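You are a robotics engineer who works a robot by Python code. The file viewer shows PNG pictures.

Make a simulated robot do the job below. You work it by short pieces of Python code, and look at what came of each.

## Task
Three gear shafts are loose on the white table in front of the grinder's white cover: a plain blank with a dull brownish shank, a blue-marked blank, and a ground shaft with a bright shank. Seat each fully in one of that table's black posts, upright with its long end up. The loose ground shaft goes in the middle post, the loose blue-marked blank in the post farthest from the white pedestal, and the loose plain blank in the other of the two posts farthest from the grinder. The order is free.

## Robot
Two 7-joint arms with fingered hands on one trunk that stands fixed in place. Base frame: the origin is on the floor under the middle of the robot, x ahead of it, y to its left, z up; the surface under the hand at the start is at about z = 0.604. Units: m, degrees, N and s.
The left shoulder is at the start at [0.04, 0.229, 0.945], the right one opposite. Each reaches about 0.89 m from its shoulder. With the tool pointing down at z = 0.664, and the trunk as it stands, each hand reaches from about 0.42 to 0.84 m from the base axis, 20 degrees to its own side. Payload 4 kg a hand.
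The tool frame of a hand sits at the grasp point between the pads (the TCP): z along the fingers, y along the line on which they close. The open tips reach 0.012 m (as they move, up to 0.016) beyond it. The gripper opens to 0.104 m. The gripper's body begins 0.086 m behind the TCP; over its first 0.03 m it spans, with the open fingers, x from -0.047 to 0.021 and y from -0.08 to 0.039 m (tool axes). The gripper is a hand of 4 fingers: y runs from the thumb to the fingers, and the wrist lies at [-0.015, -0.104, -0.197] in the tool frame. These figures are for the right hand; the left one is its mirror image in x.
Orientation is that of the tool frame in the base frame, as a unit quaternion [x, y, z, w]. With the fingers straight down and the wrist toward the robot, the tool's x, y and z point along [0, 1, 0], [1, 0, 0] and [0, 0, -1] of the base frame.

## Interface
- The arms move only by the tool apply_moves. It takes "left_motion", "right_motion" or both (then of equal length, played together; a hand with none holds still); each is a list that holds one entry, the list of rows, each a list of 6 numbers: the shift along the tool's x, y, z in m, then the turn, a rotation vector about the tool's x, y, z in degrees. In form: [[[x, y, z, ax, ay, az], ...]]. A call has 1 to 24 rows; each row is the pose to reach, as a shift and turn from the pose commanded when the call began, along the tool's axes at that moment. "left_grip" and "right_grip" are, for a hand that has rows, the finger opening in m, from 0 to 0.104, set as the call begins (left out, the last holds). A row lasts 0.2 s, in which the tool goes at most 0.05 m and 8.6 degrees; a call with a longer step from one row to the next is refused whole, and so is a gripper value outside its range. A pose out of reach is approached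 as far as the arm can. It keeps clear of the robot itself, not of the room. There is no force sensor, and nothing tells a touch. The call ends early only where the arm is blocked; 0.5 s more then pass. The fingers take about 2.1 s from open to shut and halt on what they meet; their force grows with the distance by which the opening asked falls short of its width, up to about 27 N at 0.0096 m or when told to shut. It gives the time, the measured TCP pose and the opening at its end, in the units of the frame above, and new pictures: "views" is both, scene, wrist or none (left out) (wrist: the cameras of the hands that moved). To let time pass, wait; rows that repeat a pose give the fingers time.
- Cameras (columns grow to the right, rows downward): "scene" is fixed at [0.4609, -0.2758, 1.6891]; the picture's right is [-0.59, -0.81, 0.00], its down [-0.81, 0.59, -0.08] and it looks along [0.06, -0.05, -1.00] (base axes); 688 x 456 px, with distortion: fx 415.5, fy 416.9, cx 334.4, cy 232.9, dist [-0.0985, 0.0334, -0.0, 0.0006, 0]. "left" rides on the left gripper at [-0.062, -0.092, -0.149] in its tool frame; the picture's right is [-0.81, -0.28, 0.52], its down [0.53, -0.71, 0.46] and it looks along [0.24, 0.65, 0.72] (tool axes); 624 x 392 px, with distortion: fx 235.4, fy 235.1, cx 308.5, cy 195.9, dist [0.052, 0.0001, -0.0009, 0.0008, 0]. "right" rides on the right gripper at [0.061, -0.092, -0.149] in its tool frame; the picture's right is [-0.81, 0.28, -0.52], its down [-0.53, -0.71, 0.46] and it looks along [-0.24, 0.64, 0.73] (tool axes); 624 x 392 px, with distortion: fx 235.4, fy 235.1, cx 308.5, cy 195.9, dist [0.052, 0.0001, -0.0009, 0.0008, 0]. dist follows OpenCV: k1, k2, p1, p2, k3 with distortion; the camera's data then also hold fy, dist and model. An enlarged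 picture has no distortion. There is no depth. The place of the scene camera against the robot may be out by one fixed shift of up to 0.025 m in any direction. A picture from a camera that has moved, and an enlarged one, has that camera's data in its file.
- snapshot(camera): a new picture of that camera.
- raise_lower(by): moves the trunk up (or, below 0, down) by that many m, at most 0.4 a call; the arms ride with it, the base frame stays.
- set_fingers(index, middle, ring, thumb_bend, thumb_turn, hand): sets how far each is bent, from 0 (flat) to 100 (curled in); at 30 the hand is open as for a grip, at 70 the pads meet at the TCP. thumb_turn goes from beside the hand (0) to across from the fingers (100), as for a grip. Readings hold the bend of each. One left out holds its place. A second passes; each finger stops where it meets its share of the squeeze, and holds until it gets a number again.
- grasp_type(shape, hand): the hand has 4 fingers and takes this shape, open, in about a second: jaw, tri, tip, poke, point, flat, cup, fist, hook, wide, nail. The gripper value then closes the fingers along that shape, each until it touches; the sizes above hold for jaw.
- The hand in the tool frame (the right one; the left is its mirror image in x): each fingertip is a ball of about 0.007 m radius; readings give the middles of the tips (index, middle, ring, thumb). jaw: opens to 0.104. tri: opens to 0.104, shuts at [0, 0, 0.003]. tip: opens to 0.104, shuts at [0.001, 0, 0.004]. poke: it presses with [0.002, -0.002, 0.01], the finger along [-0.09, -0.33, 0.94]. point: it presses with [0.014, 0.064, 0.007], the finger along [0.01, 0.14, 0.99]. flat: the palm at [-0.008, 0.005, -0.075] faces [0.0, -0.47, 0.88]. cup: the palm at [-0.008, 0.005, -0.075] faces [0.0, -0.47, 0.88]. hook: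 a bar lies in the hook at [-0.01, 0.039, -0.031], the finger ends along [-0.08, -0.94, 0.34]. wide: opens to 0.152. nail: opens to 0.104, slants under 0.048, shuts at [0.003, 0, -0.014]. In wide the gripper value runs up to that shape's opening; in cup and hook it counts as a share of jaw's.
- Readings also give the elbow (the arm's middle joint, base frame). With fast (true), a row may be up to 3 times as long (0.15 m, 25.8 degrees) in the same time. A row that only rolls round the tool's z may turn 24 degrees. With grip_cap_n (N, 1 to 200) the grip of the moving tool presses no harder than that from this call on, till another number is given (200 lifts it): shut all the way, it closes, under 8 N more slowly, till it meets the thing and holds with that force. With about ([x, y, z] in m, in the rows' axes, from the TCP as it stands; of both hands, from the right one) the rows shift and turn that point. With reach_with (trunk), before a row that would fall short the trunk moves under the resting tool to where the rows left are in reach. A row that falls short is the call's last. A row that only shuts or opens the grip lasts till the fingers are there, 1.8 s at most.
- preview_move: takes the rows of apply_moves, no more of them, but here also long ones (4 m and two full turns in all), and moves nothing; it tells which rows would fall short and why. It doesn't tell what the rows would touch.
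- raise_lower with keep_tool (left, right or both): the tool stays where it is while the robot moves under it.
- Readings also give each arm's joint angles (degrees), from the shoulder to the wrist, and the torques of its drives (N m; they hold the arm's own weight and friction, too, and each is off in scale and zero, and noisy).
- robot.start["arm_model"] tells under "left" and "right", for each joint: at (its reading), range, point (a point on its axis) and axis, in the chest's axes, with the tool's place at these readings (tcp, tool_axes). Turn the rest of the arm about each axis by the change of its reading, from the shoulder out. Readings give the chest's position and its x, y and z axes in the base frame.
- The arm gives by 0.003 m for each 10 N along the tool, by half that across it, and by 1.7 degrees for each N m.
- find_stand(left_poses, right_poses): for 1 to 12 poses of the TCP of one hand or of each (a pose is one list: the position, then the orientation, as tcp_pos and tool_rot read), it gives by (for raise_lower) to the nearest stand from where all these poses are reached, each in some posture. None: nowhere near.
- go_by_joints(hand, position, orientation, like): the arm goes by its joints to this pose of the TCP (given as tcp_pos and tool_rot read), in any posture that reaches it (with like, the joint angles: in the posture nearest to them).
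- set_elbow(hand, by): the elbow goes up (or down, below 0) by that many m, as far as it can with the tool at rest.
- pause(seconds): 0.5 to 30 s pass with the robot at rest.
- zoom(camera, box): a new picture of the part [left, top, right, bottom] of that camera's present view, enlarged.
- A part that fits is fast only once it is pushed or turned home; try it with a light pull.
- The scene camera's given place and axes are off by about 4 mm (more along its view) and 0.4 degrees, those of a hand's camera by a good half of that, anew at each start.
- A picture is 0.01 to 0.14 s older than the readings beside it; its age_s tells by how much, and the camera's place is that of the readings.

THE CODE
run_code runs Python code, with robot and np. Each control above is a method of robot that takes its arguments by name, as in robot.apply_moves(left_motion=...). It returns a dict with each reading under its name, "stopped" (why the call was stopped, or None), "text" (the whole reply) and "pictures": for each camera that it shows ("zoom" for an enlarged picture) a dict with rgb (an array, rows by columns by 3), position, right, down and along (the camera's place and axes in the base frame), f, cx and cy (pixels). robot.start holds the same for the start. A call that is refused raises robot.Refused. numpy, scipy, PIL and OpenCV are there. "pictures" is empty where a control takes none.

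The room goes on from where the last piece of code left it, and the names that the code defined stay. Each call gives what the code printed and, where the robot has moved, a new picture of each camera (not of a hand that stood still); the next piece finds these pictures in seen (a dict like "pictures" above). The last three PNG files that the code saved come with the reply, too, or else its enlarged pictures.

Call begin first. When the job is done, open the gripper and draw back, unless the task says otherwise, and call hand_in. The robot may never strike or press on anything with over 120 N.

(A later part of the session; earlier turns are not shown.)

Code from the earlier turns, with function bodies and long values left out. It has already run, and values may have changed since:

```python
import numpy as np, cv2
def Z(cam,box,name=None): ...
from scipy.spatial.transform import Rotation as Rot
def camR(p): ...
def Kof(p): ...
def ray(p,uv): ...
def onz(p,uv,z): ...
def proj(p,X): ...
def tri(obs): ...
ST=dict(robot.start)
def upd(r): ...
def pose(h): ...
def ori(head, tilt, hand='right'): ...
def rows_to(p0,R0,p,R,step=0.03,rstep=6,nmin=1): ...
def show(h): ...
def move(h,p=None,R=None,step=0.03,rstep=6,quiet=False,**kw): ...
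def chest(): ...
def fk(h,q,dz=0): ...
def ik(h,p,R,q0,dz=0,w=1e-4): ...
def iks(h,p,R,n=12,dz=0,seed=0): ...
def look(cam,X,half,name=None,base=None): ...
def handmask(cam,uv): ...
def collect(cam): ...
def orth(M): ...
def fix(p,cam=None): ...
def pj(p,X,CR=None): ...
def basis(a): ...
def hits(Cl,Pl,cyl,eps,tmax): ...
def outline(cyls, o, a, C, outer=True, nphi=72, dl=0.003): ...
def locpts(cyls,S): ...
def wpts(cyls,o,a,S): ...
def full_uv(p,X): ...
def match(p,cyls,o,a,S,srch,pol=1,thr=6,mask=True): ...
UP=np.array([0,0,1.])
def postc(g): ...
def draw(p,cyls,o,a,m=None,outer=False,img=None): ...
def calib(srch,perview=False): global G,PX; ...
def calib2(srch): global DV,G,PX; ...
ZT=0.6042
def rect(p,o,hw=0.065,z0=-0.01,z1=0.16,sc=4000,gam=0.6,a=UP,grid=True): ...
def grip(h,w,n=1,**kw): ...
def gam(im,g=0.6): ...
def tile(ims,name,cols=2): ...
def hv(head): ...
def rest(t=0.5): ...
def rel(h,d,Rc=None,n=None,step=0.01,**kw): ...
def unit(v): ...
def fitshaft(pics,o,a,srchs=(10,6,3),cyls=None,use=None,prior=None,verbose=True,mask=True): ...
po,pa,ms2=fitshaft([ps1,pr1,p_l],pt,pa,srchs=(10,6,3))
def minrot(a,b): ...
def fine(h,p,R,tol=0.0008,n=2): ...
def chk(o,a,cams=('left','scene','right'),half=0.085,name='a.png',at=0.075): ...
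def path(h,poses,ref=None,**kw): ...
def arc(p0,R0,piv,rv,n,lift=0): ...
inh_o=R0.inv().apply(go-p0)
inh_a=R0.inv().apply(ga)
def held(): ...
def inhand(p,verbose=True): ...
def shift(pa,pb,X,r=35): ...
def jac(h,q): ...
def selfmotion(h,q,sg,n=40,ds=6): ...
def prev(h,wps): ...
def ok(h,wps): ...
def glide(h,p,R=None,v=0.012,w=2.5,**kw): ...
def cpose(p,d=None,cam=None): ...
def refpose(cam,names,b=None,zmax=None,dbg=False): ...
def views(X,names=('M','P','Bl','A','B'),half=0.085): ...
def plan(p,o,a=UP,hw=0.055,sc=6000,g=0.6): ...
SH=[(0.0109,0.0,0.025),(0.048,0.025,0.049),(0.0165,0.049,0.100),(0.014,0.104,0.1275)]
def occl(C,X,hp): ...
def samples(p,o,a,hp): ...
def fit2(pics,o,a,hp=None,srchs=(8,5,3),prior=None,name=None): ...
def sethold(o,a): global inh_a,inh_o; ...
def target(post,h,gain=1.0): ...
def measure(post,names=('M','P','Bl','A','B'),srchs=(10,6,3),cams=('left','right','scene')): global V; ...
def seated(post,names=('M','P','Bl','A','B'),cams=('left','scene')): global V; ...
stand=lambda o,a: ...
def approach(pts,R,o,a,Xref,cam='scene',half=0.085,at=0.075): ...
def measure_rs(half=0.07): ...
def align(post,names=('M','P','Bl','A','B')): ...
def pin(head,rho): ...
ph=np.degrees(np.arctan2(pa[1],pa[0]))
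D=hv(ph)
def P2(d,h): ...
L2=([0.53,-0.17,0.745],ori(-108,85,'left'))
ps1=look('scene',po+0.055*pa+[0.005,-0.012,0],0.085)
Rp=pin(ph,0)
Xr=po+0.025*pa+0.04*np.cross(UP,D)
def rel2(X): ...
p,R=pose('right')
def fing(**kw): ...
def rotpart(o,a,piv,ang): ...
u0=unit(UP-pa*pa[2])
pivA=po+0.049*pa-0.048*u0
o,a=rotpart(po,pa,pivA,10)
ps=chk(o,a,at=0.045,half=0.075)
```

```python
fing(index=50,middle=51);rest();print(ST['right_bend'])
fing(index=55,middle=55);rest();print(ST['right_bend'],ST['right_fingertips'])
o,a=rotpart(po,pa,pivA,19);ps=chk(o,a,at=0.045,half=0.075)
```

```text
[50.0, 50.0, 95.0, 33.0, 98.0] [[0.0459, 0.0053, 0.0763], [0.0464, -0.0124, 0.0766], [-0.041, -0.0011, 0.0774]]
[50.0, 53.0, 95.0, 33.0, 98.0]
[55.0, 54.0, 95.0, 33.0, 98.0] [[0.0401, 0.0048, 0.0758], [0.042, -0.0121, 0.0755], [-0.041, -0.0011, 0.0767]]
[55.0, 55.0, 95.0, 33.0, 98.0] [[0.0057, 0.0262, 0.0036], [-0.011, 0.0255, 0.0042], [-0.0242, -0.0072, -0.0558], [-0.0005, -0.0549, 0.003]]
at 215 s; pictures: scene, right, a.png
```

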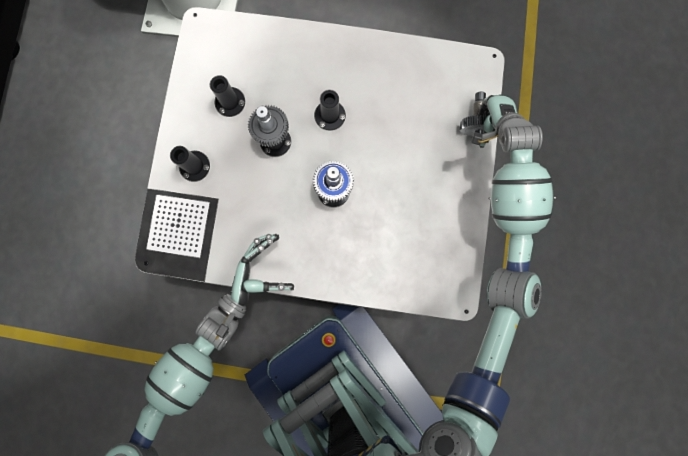

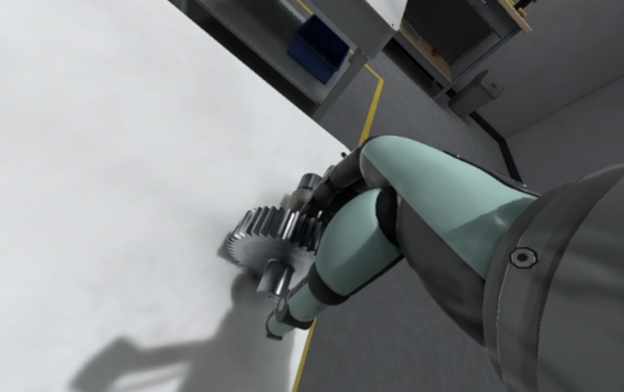

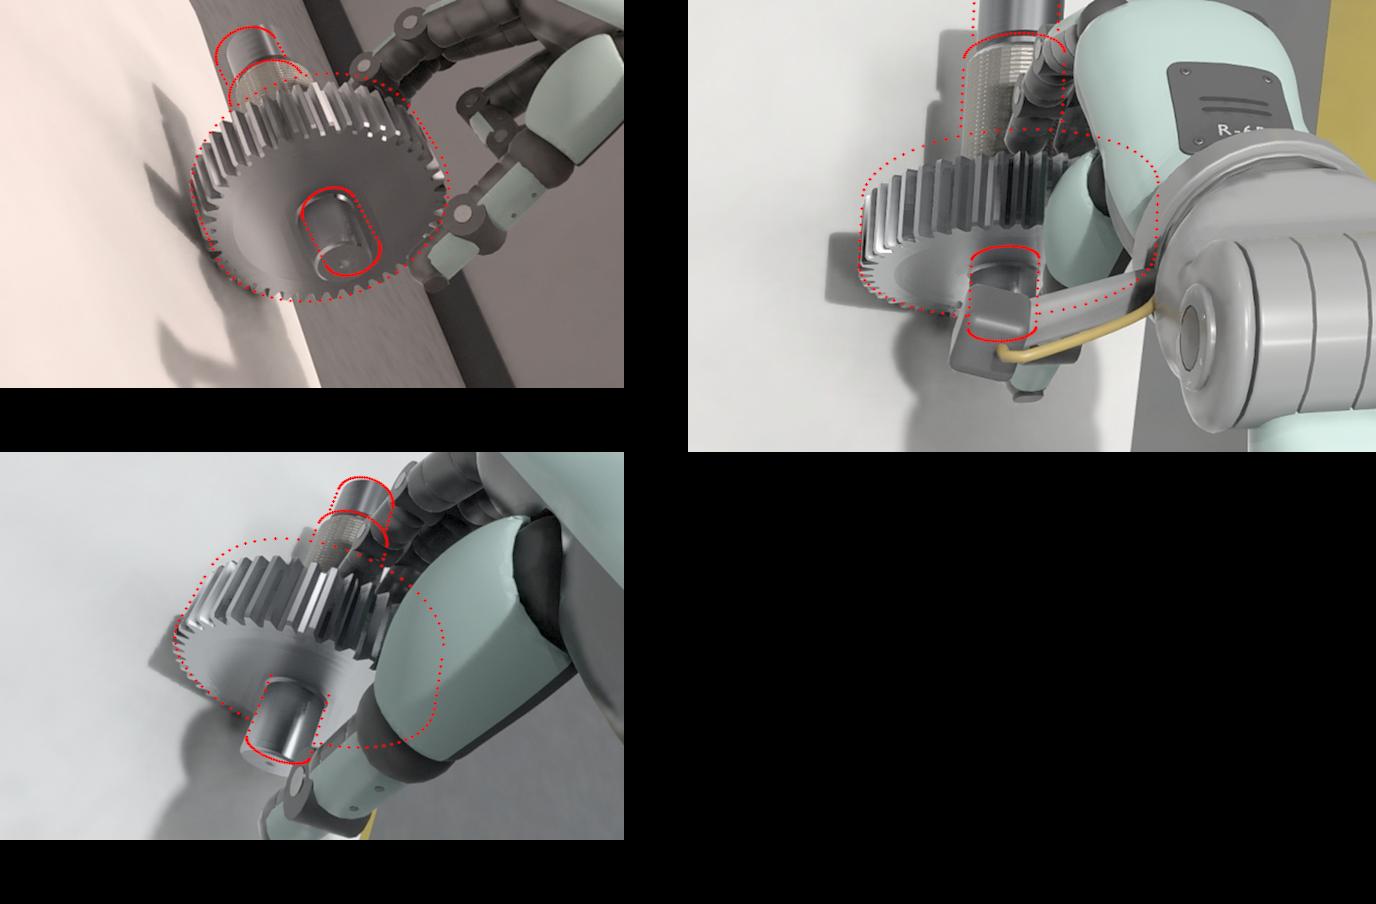

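```python
fing(thumb_bend=45);fing(thumb_bend=54)
o,a=rotpart(po,pa,pivA,23.7);ps=chk(o,a,at=0.045,half=0.075)
o2,a2,_=fitshaft(ps,o,a,srchs=(6,4,3),mask=False);print(rel2(o2),rel2(o))
```

```text
[55.0, 55.0, 95.0, 45.0, 98.0] [[0.0401, 0.0048, 0.0758], [0.0393, -0.0119, 0.0752], [-0.0275, 0.0022, 0.0773]]
[55.0, 55.0, 95.0, 53.0, 98.0] [[0.0401, 0.0048, 0.0758], [0.0393, -0.0119, 0.0752], [-0.0149, 0.0038, 0.0768]]
o [ 0.4901 -0.7551  0.6512] a [ 0.7397 -0.6729 -0.0067] tilt 90.38 head -42.3 top [ 0.5848 -0.8413  0.6503] n [152, 141, 110] med 0.257
[[-0.0225 -0.0008  0.047 ]] [[-0.0234  0.      0.0478]]
at 217 s; pictures: scene, right, a.png
```

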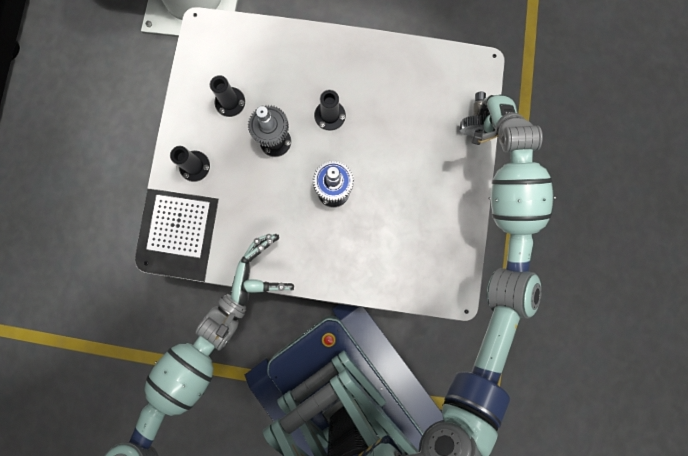

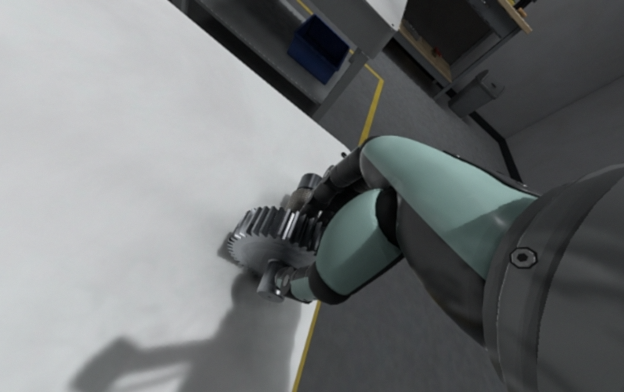

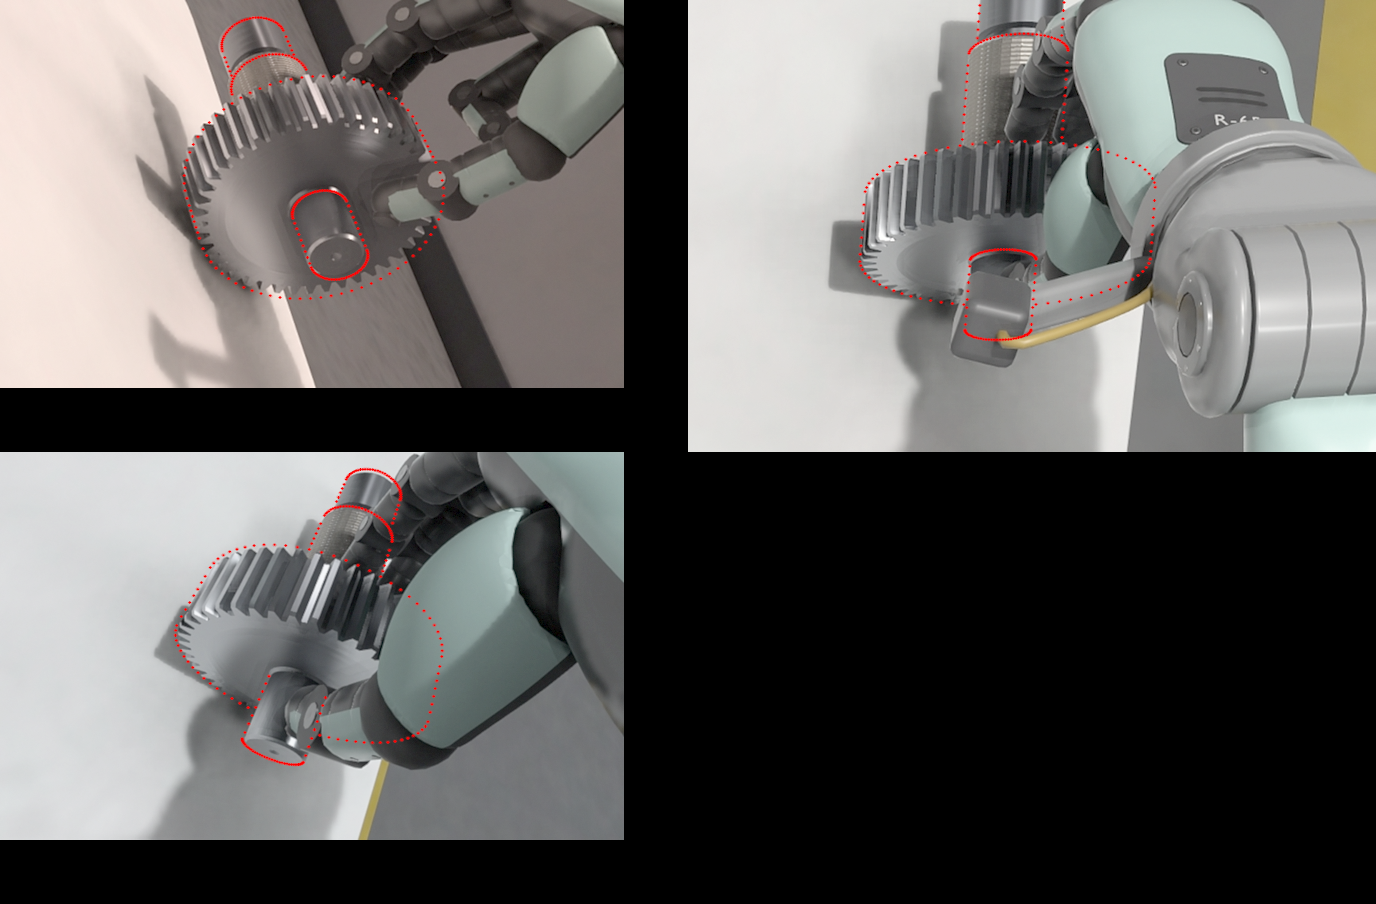

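```python
grip('right',0.036);print(ST['right_shape'])
grip('right',0.0);rest(1.0);print(ST['right_fingertips'],ST['right_joint torques'])
qo,qa=(o+o2)/2,D.copy();sethold(qo,qa)
p,R=pose('right');glide('right',p+[0,0,0.012],R,v=0.003);rest(1.5);print(ST['right_fingertips'],ST['right_joint torques'])
o,a=held();ps=chk(o,a,at=0.045,half=0.075)
o2,a2,_=fitshaft(ps,o,a,srchs=(12,8,5,3),mask=False);print(rel2(o2),rel2(o))
```

```text
right w 0.0345 bend [56.0, 56.0, 95.0, 57.0, 100.0] tips [[0.0097, 0.0253, 0.0037], [-0.0091, 0.0249, 0.0041], [-0.0256, -0.007, -0.0551], [0.0007, -0.0261, 0.0032]] None
tri
right w 0.0184 bend [62.0, 62.0, 98.0, 63.0, 100.0] tips [[0.0076, 0.0178, 0.0039], [-0.0098, 0.0178, 0.0032], [-0.0247, -0.0077, -0.0599], [-0.0001, -0.016, 0.0018]] None
[[0.0082, 0.0168, 0.0046], [-0.0098, 0.0178, 0.0032], [-0.0236, -0.005, -0.0667], [-0.0001, -0.016, 0.0018]] [13.81, 15.73, 4.63, 4.41, -0.28, 0.19, 0.14]
right t 222.0 p [ 0.5168 -0.7796  0.6878] z [-0.0124  0.0033 -0.9999] y [ 0.7365 -0.6764 -0.0114] w 0.0174 q [40.6, 61.3, -2.4, 51.4, 40.1, -68.4, 9.7] elb [0.1715, -0.5289, 0.8341] stop None
!! ['time_s: 222.0', "right joints allow a turn about the tool's z of: [60.0, -30.0]", 'trunk travel left (down, up): [-0.147, 0.36]']
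Traceback (most recent call last):
  File "code62", line 5, in <module>
    p,R=pose('right');glide('right',p+[0,0,0.012],R,v=0.003);rest(1.5);print(ST['right_fingertips'],ST['right_joint torques'])
                      ~~~~~^^^^^^^^^^^^^^^^^^^^^^^^^^^^^^^^^
  File "code39", line 7, in glide
    if r['stopped'] or np.linalg.norm(pose(h)[0]-p)>0.008: print('!!',[l for l in r['text'].split('\n') if not l.startswith(('left_','right_','chest'))]);raise RuntimeError('short')
                                                                                                                                                          ^^^^^^^^^^^^^^^^^^^^^^^^^^^
RuntimeError: short
at 222 s; pictures: scene, right
```

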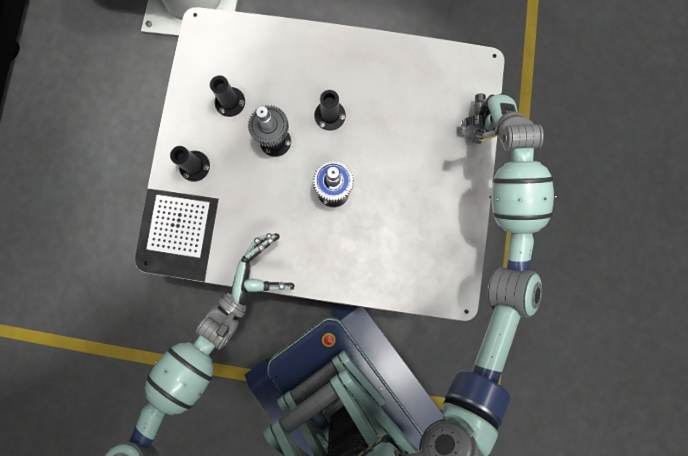

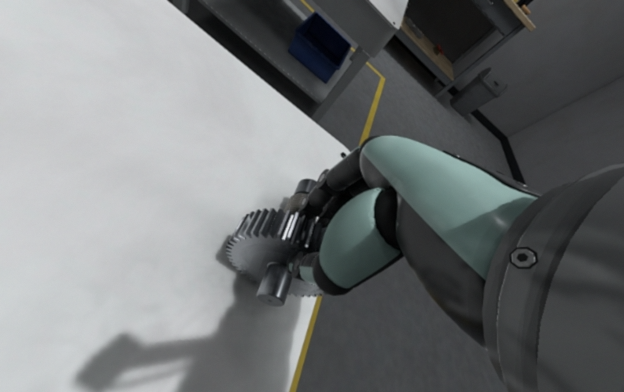

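```python
rest(1.5);show('right');print(ST['right_fingertips'],ST['right_joint torques'])
o,a=held();ps=chk(o,a,at=0.045,half=0.075)
o2,a2,_=fitshaft(ps,o,a,srchs=(12,8,5,3),mask=False);print(rel2(o2),rel2(o))
```

```text
right t 223.5 p [ 0.517  -0.7799  0.6883] z [-0.0105  0.0041 -0.9999] y [ 0.7365 -0.6764 -0.0105] w 0.0173 q [40.6, 61.3, -2.4, 51.4, 40.1, -68.3, 9.7] elb [0.1715, -0.5289, 0.8341] stop None
[[0.0082, 0.0168, 0.0046], [-0.0098, 0.0178, 0.0032], [-0.0236, -0.005, -0.0667], [-0.0003, -0.0155, 0.0027]] [21.4, 21.53, 8.23, 9.96, -0.03, 2.54, 0.31]
o [ 0.488  -0.7552  0.6549] a [ 0.7349 -0.6729 -0.0843] tilt 94.84 head -42.5 top [ 0.5821 -0.8413  0.6441] n [152, 123, 135] med 0.235
[[-0.024  -0.0022  0.0507]] [[-0.0232 -0.0005  0.0512]]
at 223 s; pictures: scene, a.png
```

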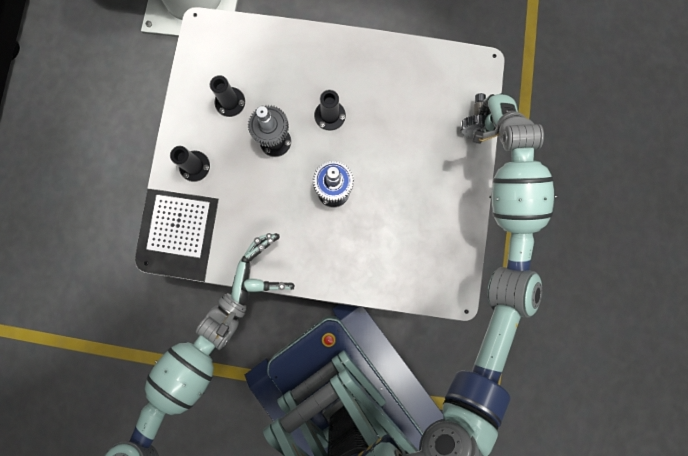

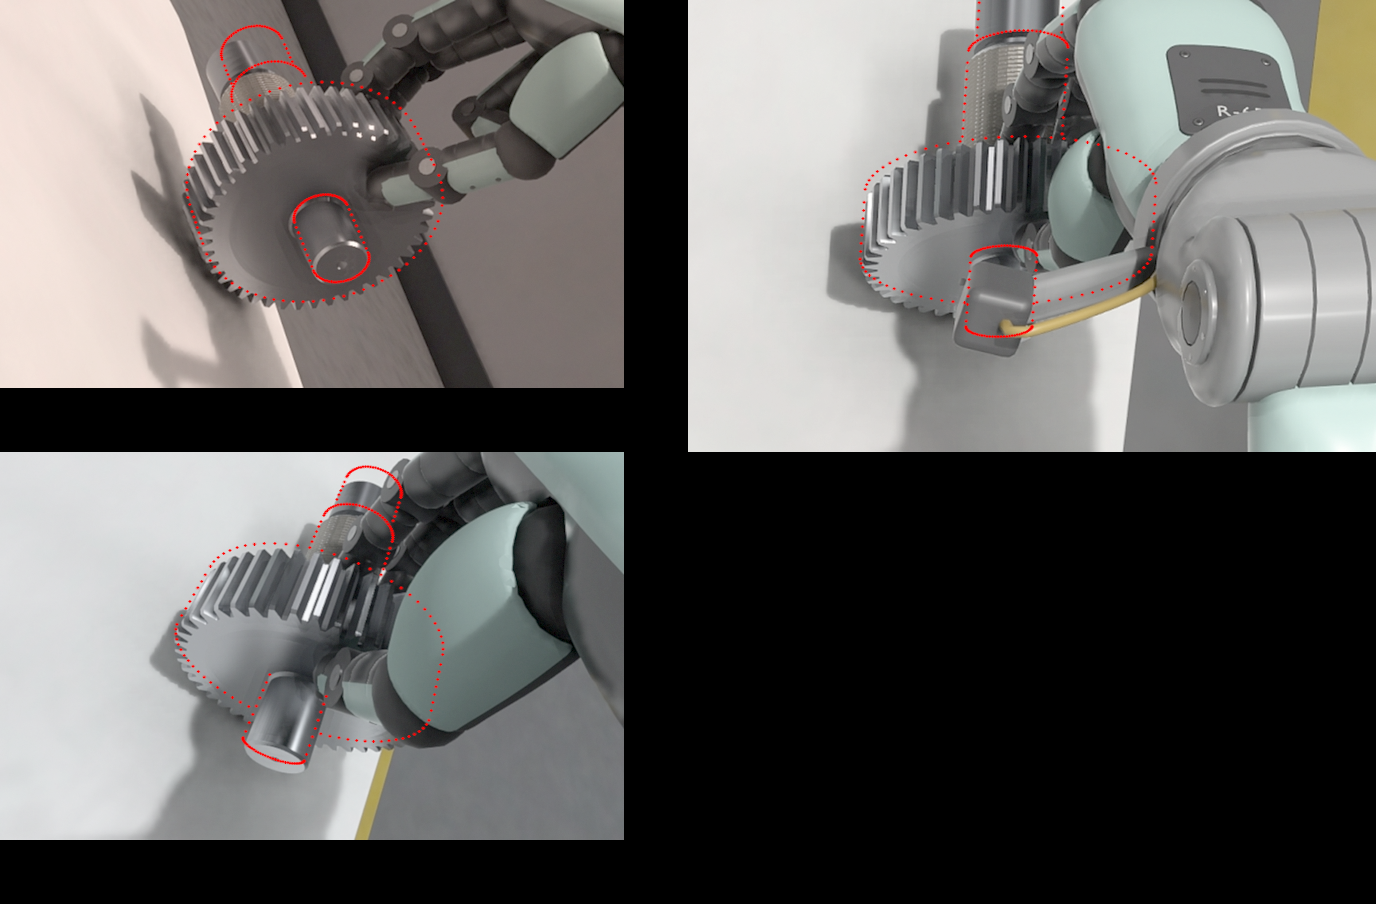

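```python
p,R=pose('right');glide('right',p+[0,0,0.011]-0.012*D,R,v=0.004);rest(1.0);print(ST['right_fingertips'],ST['right_joint torques'])
sethold(o2+pose('right')[0]-p,a2)
o,a=held();za_=look('right',o+0.045*a,0.075);rest(3);zb_=look('right',o+0.045*a,0.075);print(shift(za_,zb_,o),shift(za_,zb_,o+0.037*a+0.046*np.cross(UP,D)))
ps=chk(o,a,at=0.045,half=0.075)
o2,a2,_=fitshaft(ps,o,a,srchs=(12,8,5,3),mask=False);print(rel2(o2),rel2(o));sethold(o2,a2);print(inh_o,inh_a)
```

```text
right t 225.8 p [ 0.5081 -0.7697  0.7061] z [-0.0105  0.0041 -0.9999] y [ 0.7365 -0.6764 -0.0105] w 0.0175 q [36.1, 63.4, 0.1, 58.1, 41.5, -71.7, 12.9] elb [0.1539, -0.536, 0.8345] stop None
[[0.0085, 0.0173, 0.0043], [-0.0078, 0.0179, 0.0039], [-0.0254, -0.0038, -0.0658], [-0.0016, -0.0158, 0.0023]] [20.24, 22.65, 9.33, 9.42, -0.17, 2.48, 0.29]
(array([-5.8, -1.4]), 0.99) (array([-2.6, -3.4]), 0.99)
o [ 0.4787 -0.7445  0.6728] a [ 0.7515 -0.6521 -0.1003] tilt 95.76 head -40.9 top [ 0.5749 -0.8279  0.66  ] n [165, 136, 143] med 0.247
[[-0.0381 -0.0005  0.0686]] [[-0.0374 -0.0007  0.0686]]
[-0.001  -0.0384  0.0337] [0.0286 0.9956 0.0889]
at 230 s; pictures: scene, right, a.png
```

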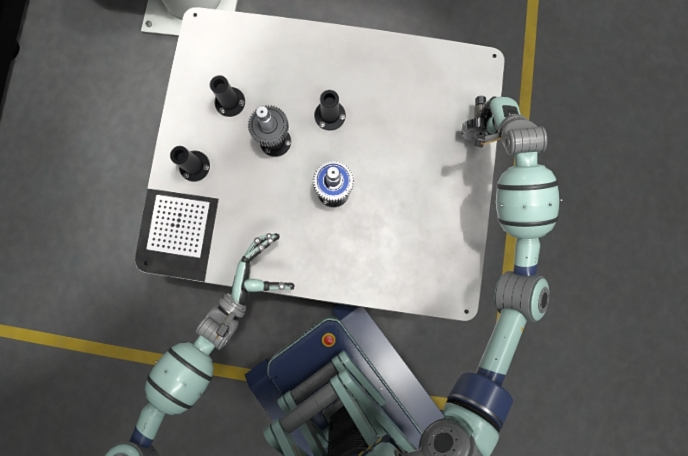

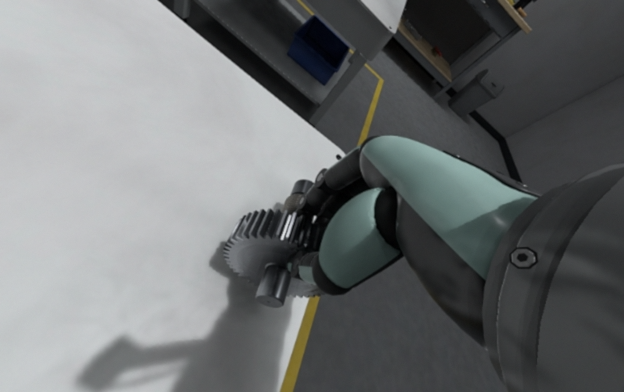

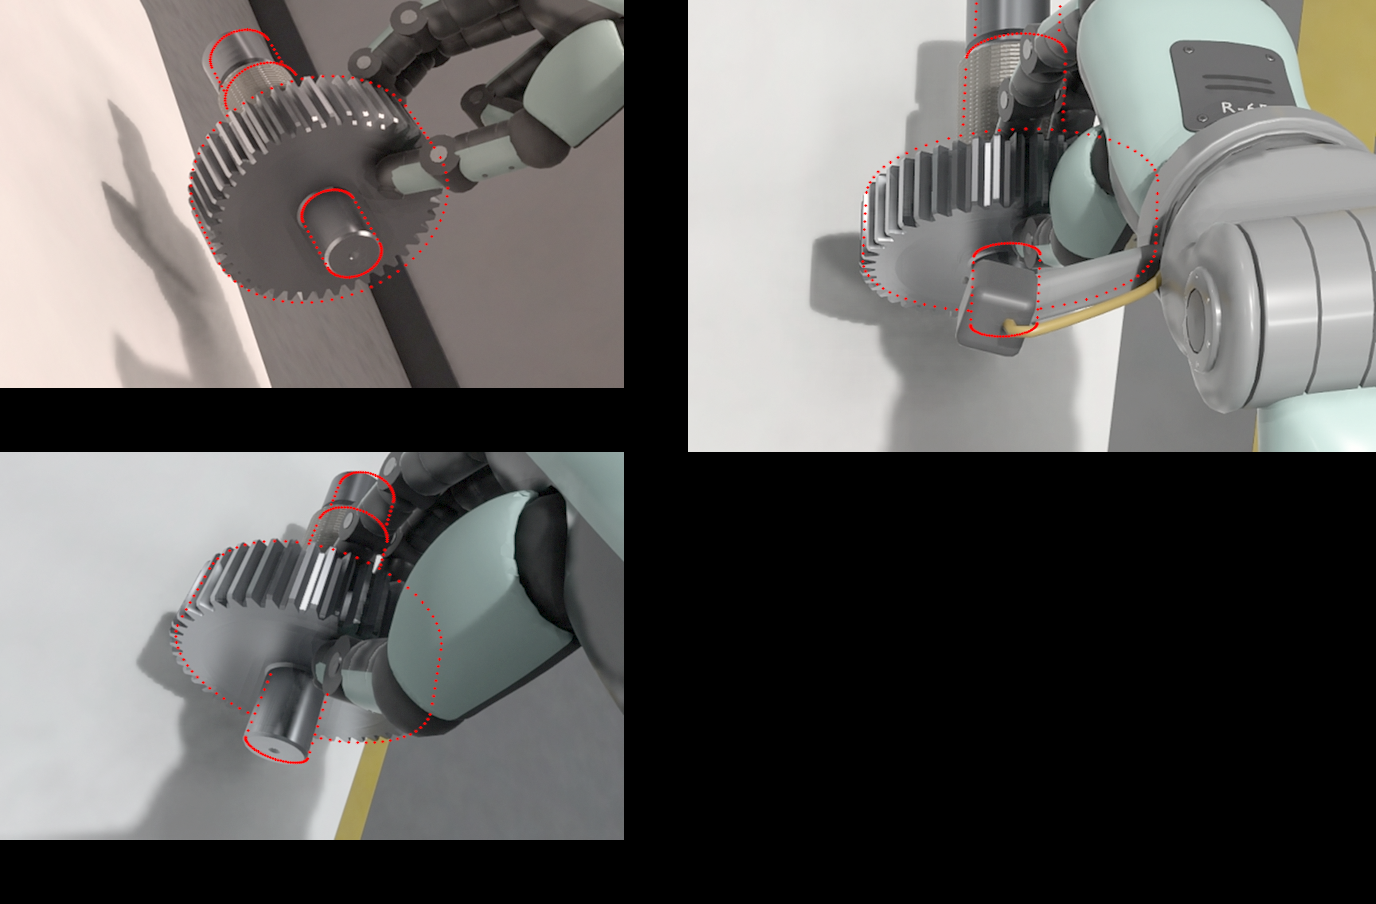

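```python
def tipseq(xy,head,angs):
    d=hv(head);p=np.r_[xy,ZT+0.0815];R=pin(head,0);pv=np.r_[xy,ZT]-0.012*d;out=[]
    for an in angs:
        Q=Rot.from_rotvec(np.cross(d,UP)*np.radians(an));out.append((pv+Q.apply(p-pv),Q*R))
    return out
for xy in([0.44,-0.58],[0.40,-0.55]):
  for head in(-40,-25,-10):
    W=tipseq(xy,head,(0,20,40,56));print(xy,head,ok('right',[(W[0][0]+[0,0,0.015],W[0][1])]+W))
    q=np.array(ST['right_joint angles'])
    for p_,R_ in W: q,e=ik('right',p_,R_,q,dz=0.1,w=1e-3)
    print('   ',q.round(0),fk('right',q,0.1)[2][[3,5]].round(3).tolist())
```

```text
[0.44, -0.58] -40 OK
    [-16.  -9.  40. 110. -27.   2.  31.] [[-0.034, -0.194, 0.704], [0.205, -0.402, 0.683]]
[0.44, -0.58] -25 OK
    [-31.  12.  32. 106.  18.   9.   7.] [[-0.107, -0.32, 0.741], [0.167, -0.469, 0.683]]
[0.44, -0.58] -10 OK
    [-13.   3.  58.  97. 105. -47. -90.] [[-0.02, -0.275, 0.702], [0.147, -0.544, 0.683]]
[0.4, -0.55] -40 OK
    [-23. -15.  40. 116. -24.   5.  27.] [[-0.068, -0.159, 0.72], [0.165, -0.372, 0.683]]
[0.4, -0.55] -25 OK
    [-37.   7.  32. 112.  19.  11.   6.] [[-0.145, -0.292, 0.755], [0.127, -0.439, 0.683]]
[0.4, -0.55] -10 OK
    [-17.  -3.  61. 103. 106. -50. -91.] [[-0.047, -0.237, 0.706], [0.107, -0.514, 0.683]]
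at 230 s; pictures: scene
```

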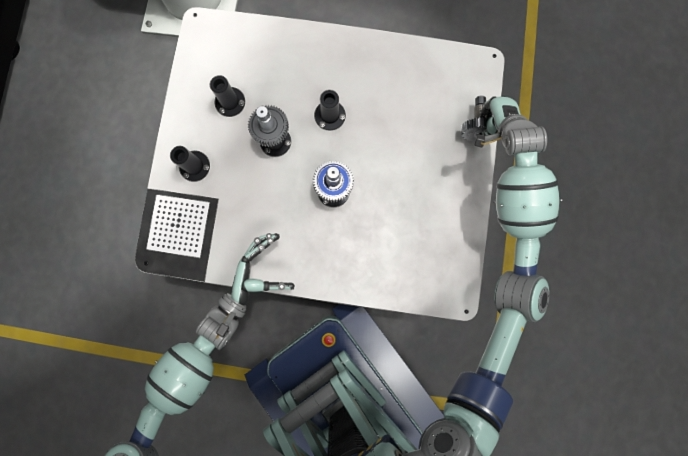

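```python
XY=np.array([0.425,-0.565]);HD=-38
p,R=pose('right');R2=Rot.from_rotvec([0,0,np.radians(4)])*R
glide('right',[0.47,-0.67,0.705],R,v=0.008);print(ST['right_fingertips'])
glide('right',np.r_[XY,0.705],R2,v=0.008);print(ST['right_fingertips'])
r=upd(robot.raise_lower(by=0.13,keep_tool='both'));rest();show('right');show('left');print(ST['right_fingertips'])
o,a=held();ps=chk(o,a,at=0.05,half=0.085)
o2,a2,_=fitshaft(ps,o,a,srchs=(12,8,5,3),mask=False);sethold(o2,a2);print(inh_o,inh_a)
```

```text
right t 234.3 p [ 0.4694 -0.6696  0.7047] z [-0.0089  0.0004 -1.    ] y [ 0.7377 -0.6751 -0.0069] w 0.017 q [4.0, 64.3, 19.1, 91.3, 42.2, -80.3, 32.9] elb [0.0784, -0.5417, 0.8079] stop None
[[0.0097, 0.0163, 0.0044], [-0.0091, 0.0173, 0.0035], [-0.0254, -0.0038, -0.0658], [0.0002, -0.0166, 0.0032]]
right t 239.9 p [ 0.4237 -0.5659  0.7051] z [-0.0071  0.0055 -1.    ] y [ 0.7802 -0.6254 -0.0089] w 0.0163 q [-9.3, 57.3, 29.9, 116.2, 39.8, -91.1, 40.3] elb [0.0419, -0.5255, 0.7666] stop None
[[0.0097, 0.0163, 0.0044], [-0.0075, 0.0169, 0.0045], [-0.0254, -0.0038, -0.0658], [0.0002, -0.0166, 0.0032]]
right t 243.0 p [ 0.4247 -0.5655  0.7035] z [-0.0071  0.0055 -1.    ] y [ 0.7802 -0.6254 -0.0089] w 0.0163 q [-15.3, 49.1, 21.3, 109.3, 29.1, -74.2, 40.9] elb [0.0107, -0.498, 0.8559] stop None
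left t 243.0 p [ 0.5328 -0.1725  0.7393] z [-0.3134 -0.9459 -0.0845] y [ 0.9494 -0.3142 -0.0035] w 0.1039 q [66.6, 12.4, -112.4, 69.3, 64.4, 29.3, 95.7] elb [0.3504, 0.2774, 0.9287] stop None
[[0.0097, 0.0163, 0.0044], [-0.0075, 0.0169, 0.0045], [-0.0254, -0.0038, -0.0658], [0.0002, -0.0166, 0.0032]]
o [ 0.3931 -0.54    0.6719] a [ 0.7795 -0.6152 -0.1176] tilt 96.76 head -38.3 top [ 0.4928 -0.6187  0.6569] n [163, 176, 144] med 0.242
[ 0.0001 -0.0404  0.0319] [0.0075 0.994  0.1088]
at 243 s; pictures: scene, right, a.png
```

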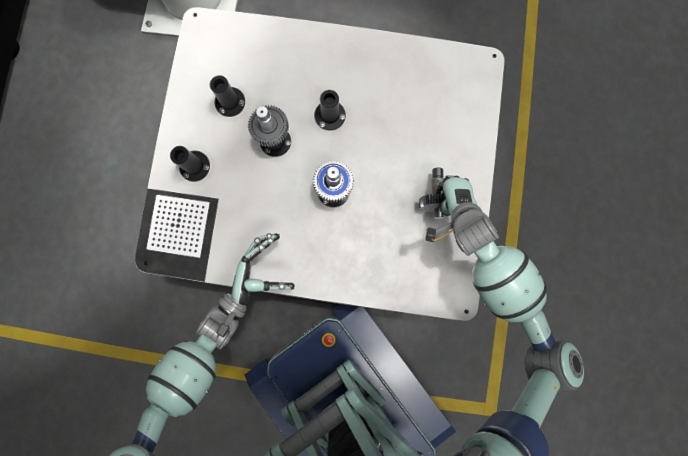

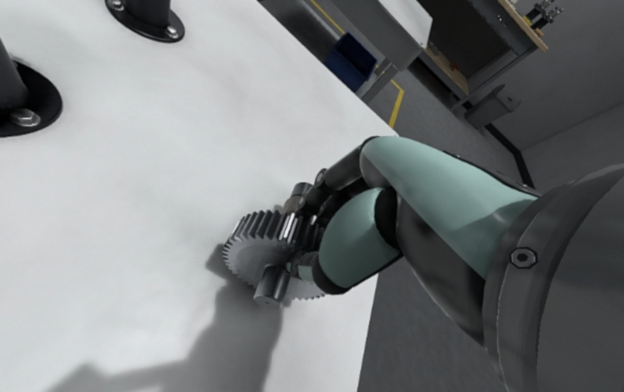

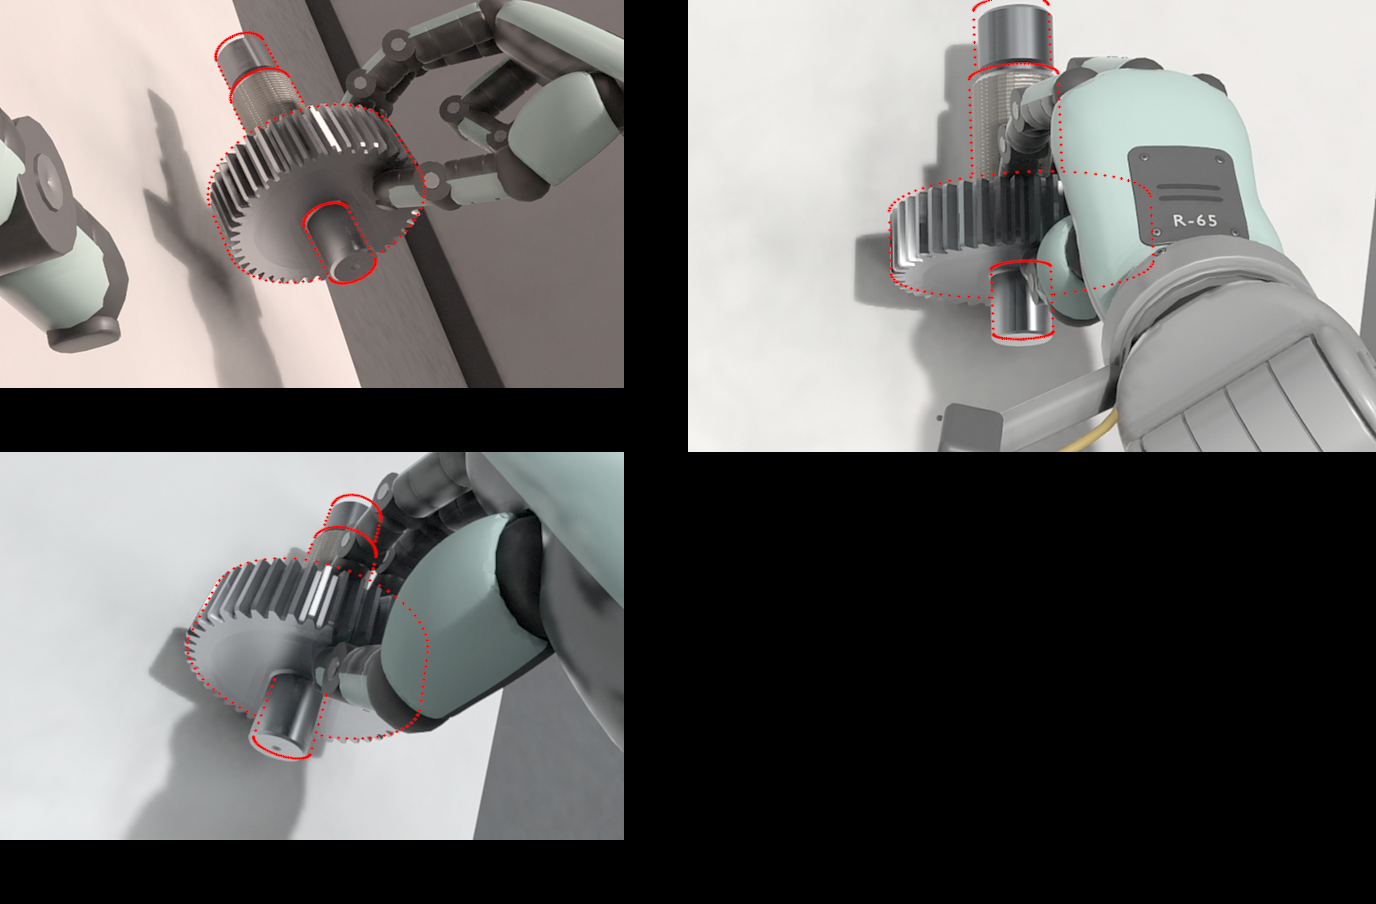

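```python
print(ST['right_joint torques'])
def down(dz,v=0.002):
    p,R=pose('right');n=max(2,int(abs(dz)/v));path('right',[(p+[0,0,dz*i/n],R) for i in range(1,n+1)]);rest();print(ST['right_joint torques'])
down(-0.016)
down(-0.004)
o,a=held();ps=chk(o,a,at=0.05,half=0.085)
o2,a2,_=fitshaft(ps,o,a,srchs=(12,8,5,3),mask=False);sethold(o2,a2);print(inh_o,inh_a,ST['right_fingertips'])
```

```text
[13.05, 19.49, 12.8, 8.69, -1.26, 2.1, 0.32]
right t 244.9 p [ 0.425  -0.5659  0.6896] z [-0.0053  0.0063 -1.    ] y [ 0.7803 -0.6254 -0.0081] w 0.0172 q [-15.3, 48.1, 20.1, 108.0, 27.9, -72.2, 40.9] elb [0.0102, -0.4911, 0.849] stop None
[12.46, 18.31, 12.28, 8.44, -1.22, 1.94, 0.26]
right t 246.2 p [ 0.4243 -0.566   0.689 ] z [-0.0009  0.0018 -1.    ] y [ 0.7808 -0.6248 -0.0018] w 0.0172 q [-15.5, 47.9, 20.1, 108.0, 27.6, -71.9, 40.9] elb [0.0091, -0.4948, 0.8501] stop None
[9.2, 15.49, 8.5, 6.72, -0.66, 1.19, 0.27]
o [ 0.3921 -0.5403  0.657 ] a [ 0.7687 -0.6312 -0.1034] tilt 95.93 head -39.4 top [ 0.4905 -0.6211  0.6438] n [150, 140, 131] med 0.23
[ 0.0001 -0.0409  0.0322] [-0.0126  0.995   0.0989] [[0.0083, 0.0169, 0.0042], [-0.0075, 0.0169, 0.0045], [-0.0254, -0.0038, -0.0658], [0.0014, -0.0168, 0.0028]]
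at 247 s; pictures: scene, right, a.png
```

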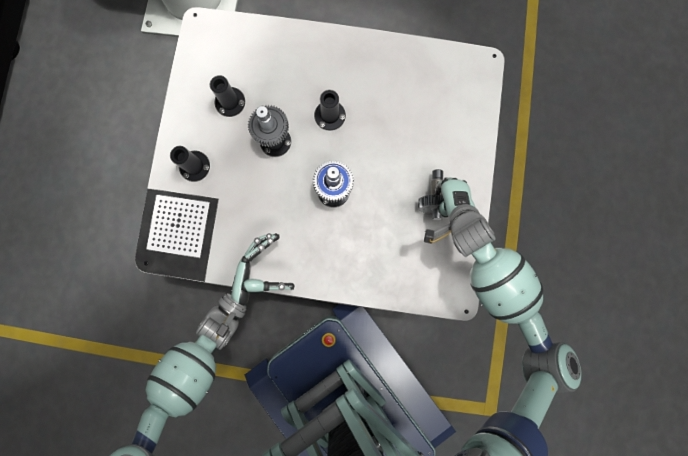

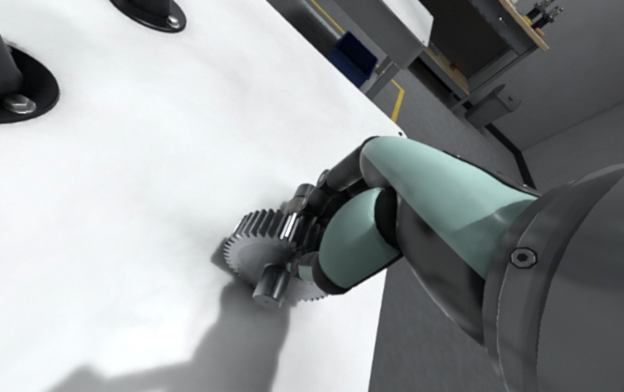

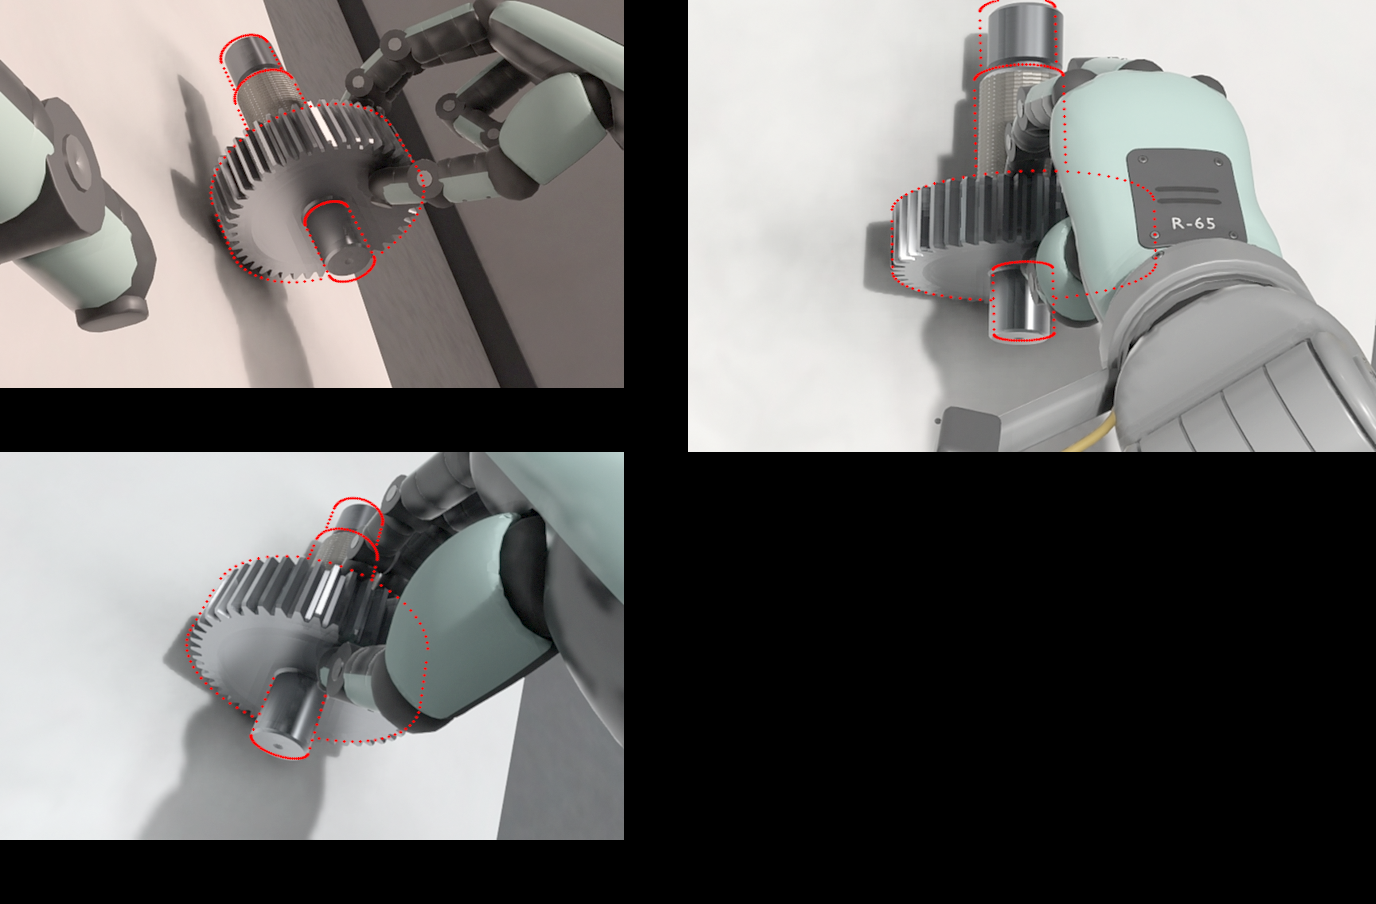

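```python
o,a=held();D=unit([a[0],a[1],0]);HD=np.degrees(np.arctan2(D[1],D[0]));K=np.cross(D,UP);u=unit(UP-a*a[2]);pv=o+0.049*a-0.048*u;print(pv)
p,R=pose('right');path('right',arc(p,R,pv,K*np.radians(6),6,lift=-0.002));rest();print(ST['right_joint torques'])
grip('right',0.036);rest()
o=np.r_[pv[:2],ZT+0.048]-0.049*D;ps=chk(o,D,at=0.05,half=0.085)
qo,qa,_=fitshaft(ps,o,D,srchs=(8,5,3),mask=False,prior=lambda o,a:np.r_[(o[2]-ZT-0.0478)*3e3,a[2]*300]);show('right')
```

```text
[ 0.426  -0.5681  0.6042]
right t 248.3 p [ 0.4165 -0.5597  0.6883] z [ 0.0774 -0.0692 -0.9946] y [ 0.7745 -0.624   0.1037] w 0.0167 q [-20.0, 44.4, 21.7, 112.5, 20.1, -67.5, 43.3] elb [-0.0145, -0.4806, 0.8404] stop None
[6.46, 13.29, 6.43, 5.34, -0.37, 0.68, 0.11]
right w 0.0362 bend [56.0, 56.0, 95.0, 55.0, 100.0] tips [[0.0088, 0.0252, 0.0038], [-0.0092, 0.0251, 0.0041], [-0.0254, -0.0068, -0.0559], [0.0002, -0.0261, 0.0038]] None
o [ 0.3884 -0.5378  0.6521] a [ 0.7856 -0.6187  0.0011] tilt 89.94 head -38.2 top [ 0.489  -0.617   0.6522] n [207, 122, 105] med 0.231
right t 251.5 p [ 0.4172 -0.5605  0.6816] z [ 0.0775 -0.0692 -0.9946] y [ 0.7762 -0.6219  0.1037] w 0.0362 q [-19.7, 44.0, 21.1, 111.7, 19.5, -66.7, 43.3] elb [-0.0136, -0.4746, 0.8354] stop None
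at 251 s; pictures: scene, right, a.png
```

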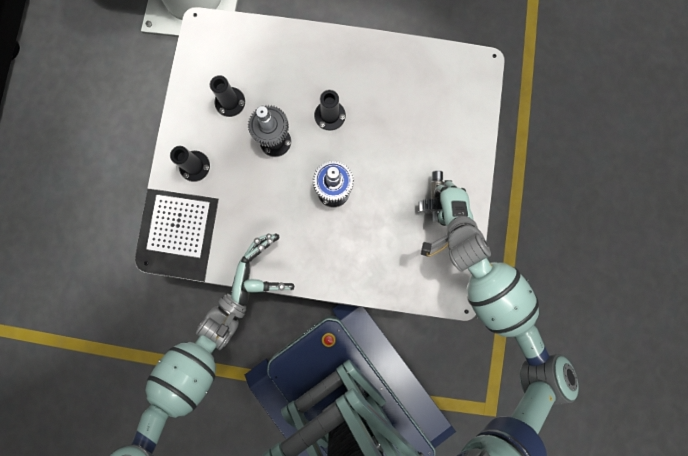

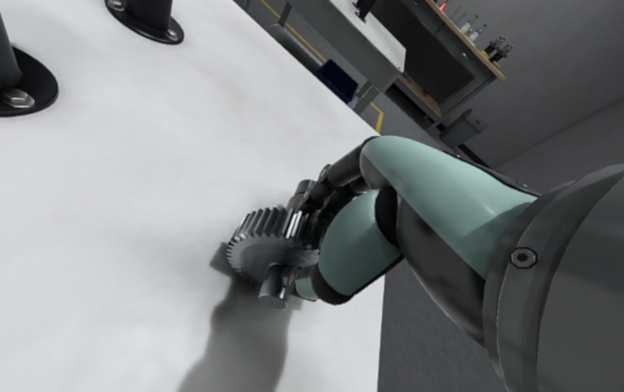

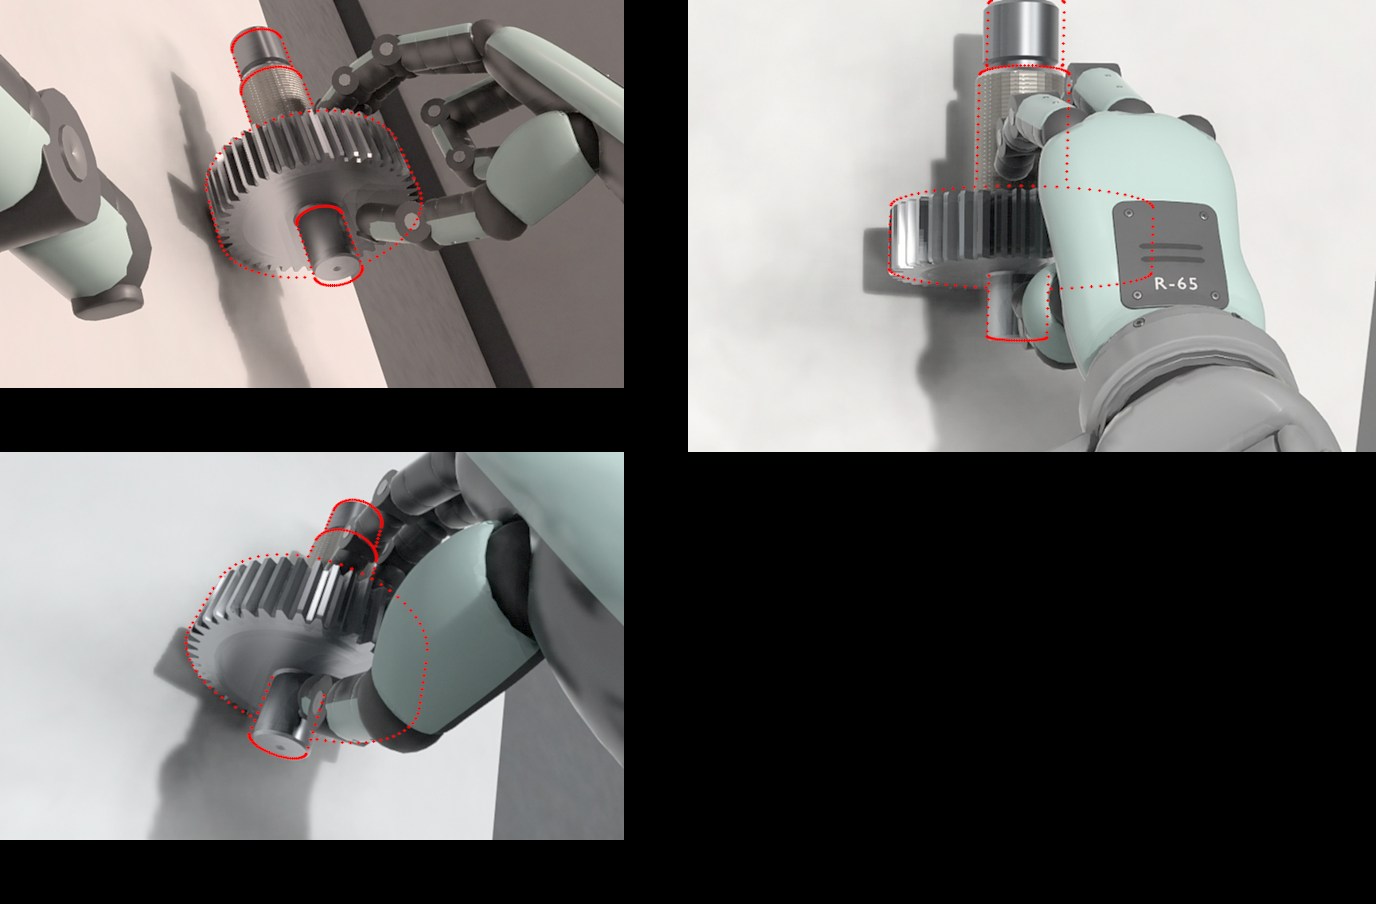

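```python
D=unit([qa[0],qa[1],0]);HD=np.degrees(np.arctan2(D[1],D[0]));K=np.cross(D,UP)
gp=np.r_[(qo+0.037*D)[:2],ZT+0.084]+0.0004*D;gR=pin(HD,-7)
pv=np.r_[(qo+0.025*D)[:2],ZT]
print(ok('right',[(gp,gR)]+arc(gp,gR,pv,K*np.radians(56),8)))
glide('right',gp,gR,v=0.003,w=2.5);fine('right',gp,gR,tol=0.0012,n=1)
grip('right',0.0);rest(1.0);print(ST['right_joint torques']);sethold(qo,D)
p,R=pose('right');path('right',arc(p,R,pv,K*np.radians(28),16));rest();print(ST['right_joint torques'],ST['right_fingertips'])
o,a=held();ps=chk(o,a,at=0.05,half=0.085)
o2,a2,_=fitshaft(ps,o,a,srchs=(12,8,5,3),mask=False);print(o,a);u=unit(UP-a2*a2[2]);print('rim contact',o2+0.025*a2-0.048*u,pv)
```

```text
OK
right t 253.4 p [ 0.4181 -0.5623  0.6868] z [-0.1018  0.0727 -0.9921] y [ 0.7783 -0.6153 -0.1249] w 0.0362 q [-12.4, 50.3, 18.7, 104.9, 34.2, -77.1, 38.6] elb [0.0208, -0.4998, 0.8566] stop None
fine err mm [-1.6  1.5  0.6] deg 0.25 tq [7.63, 14.49, 6.48, 4.28, -0.29, 0.48, 0.17]
right w 0.0184 bend [62.0, 63.0, 98.0, 61.0, 100.0] tips [[0.009, 0.0161, 0.004], [-0.0093, 0.0174, 0.0033], [-0.0244, -0.0074, -0.0597], [0.0004, -0.0184, 0.0015]] None
[6.42, 13.75, 6.12, 4.08, 0.24, 0.02, 0.07]
right t 261.1 p [ 0.3858 -0.5362  0.6861] z [ 0.2882 -0.2182 -0.9324] y [ 0.7345 -0.5744  0.3614] w 0.0173 q [-30.7, 31.2, 24.4, 122.3, -0.5, -53.1, 47.7] elb [-0.0831, -0.42, 0.8089] stop None
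[3.2, 8.91, 4.91, 6.84, -0.19, 0.77, 0.15] [[0.009, 0.0161, 0.004], [-0.0099, 0.0159, 0.004], [-0.0254, -0.0039, -0.0647], [0.0003, -0.0182, 0.0019]]
o [ 0.3731 -0.5255  0.636 ] a [ 0.699  -0.5606  0.444 ] tilt 63.64 head -38.7 top [ 0.4626 -0.5973  0.6928] n [216, 127, 126] med 0.218
[ 0.3728 -0.5267  0.6361] [ 0.6949 -0.5434  0.471 ]
rim contact [ 0.4072 -0.5529  0.6041] [ 0.4081 -0.5533  0.6042]
at 262 s; pictures: scene, right, a.png
```

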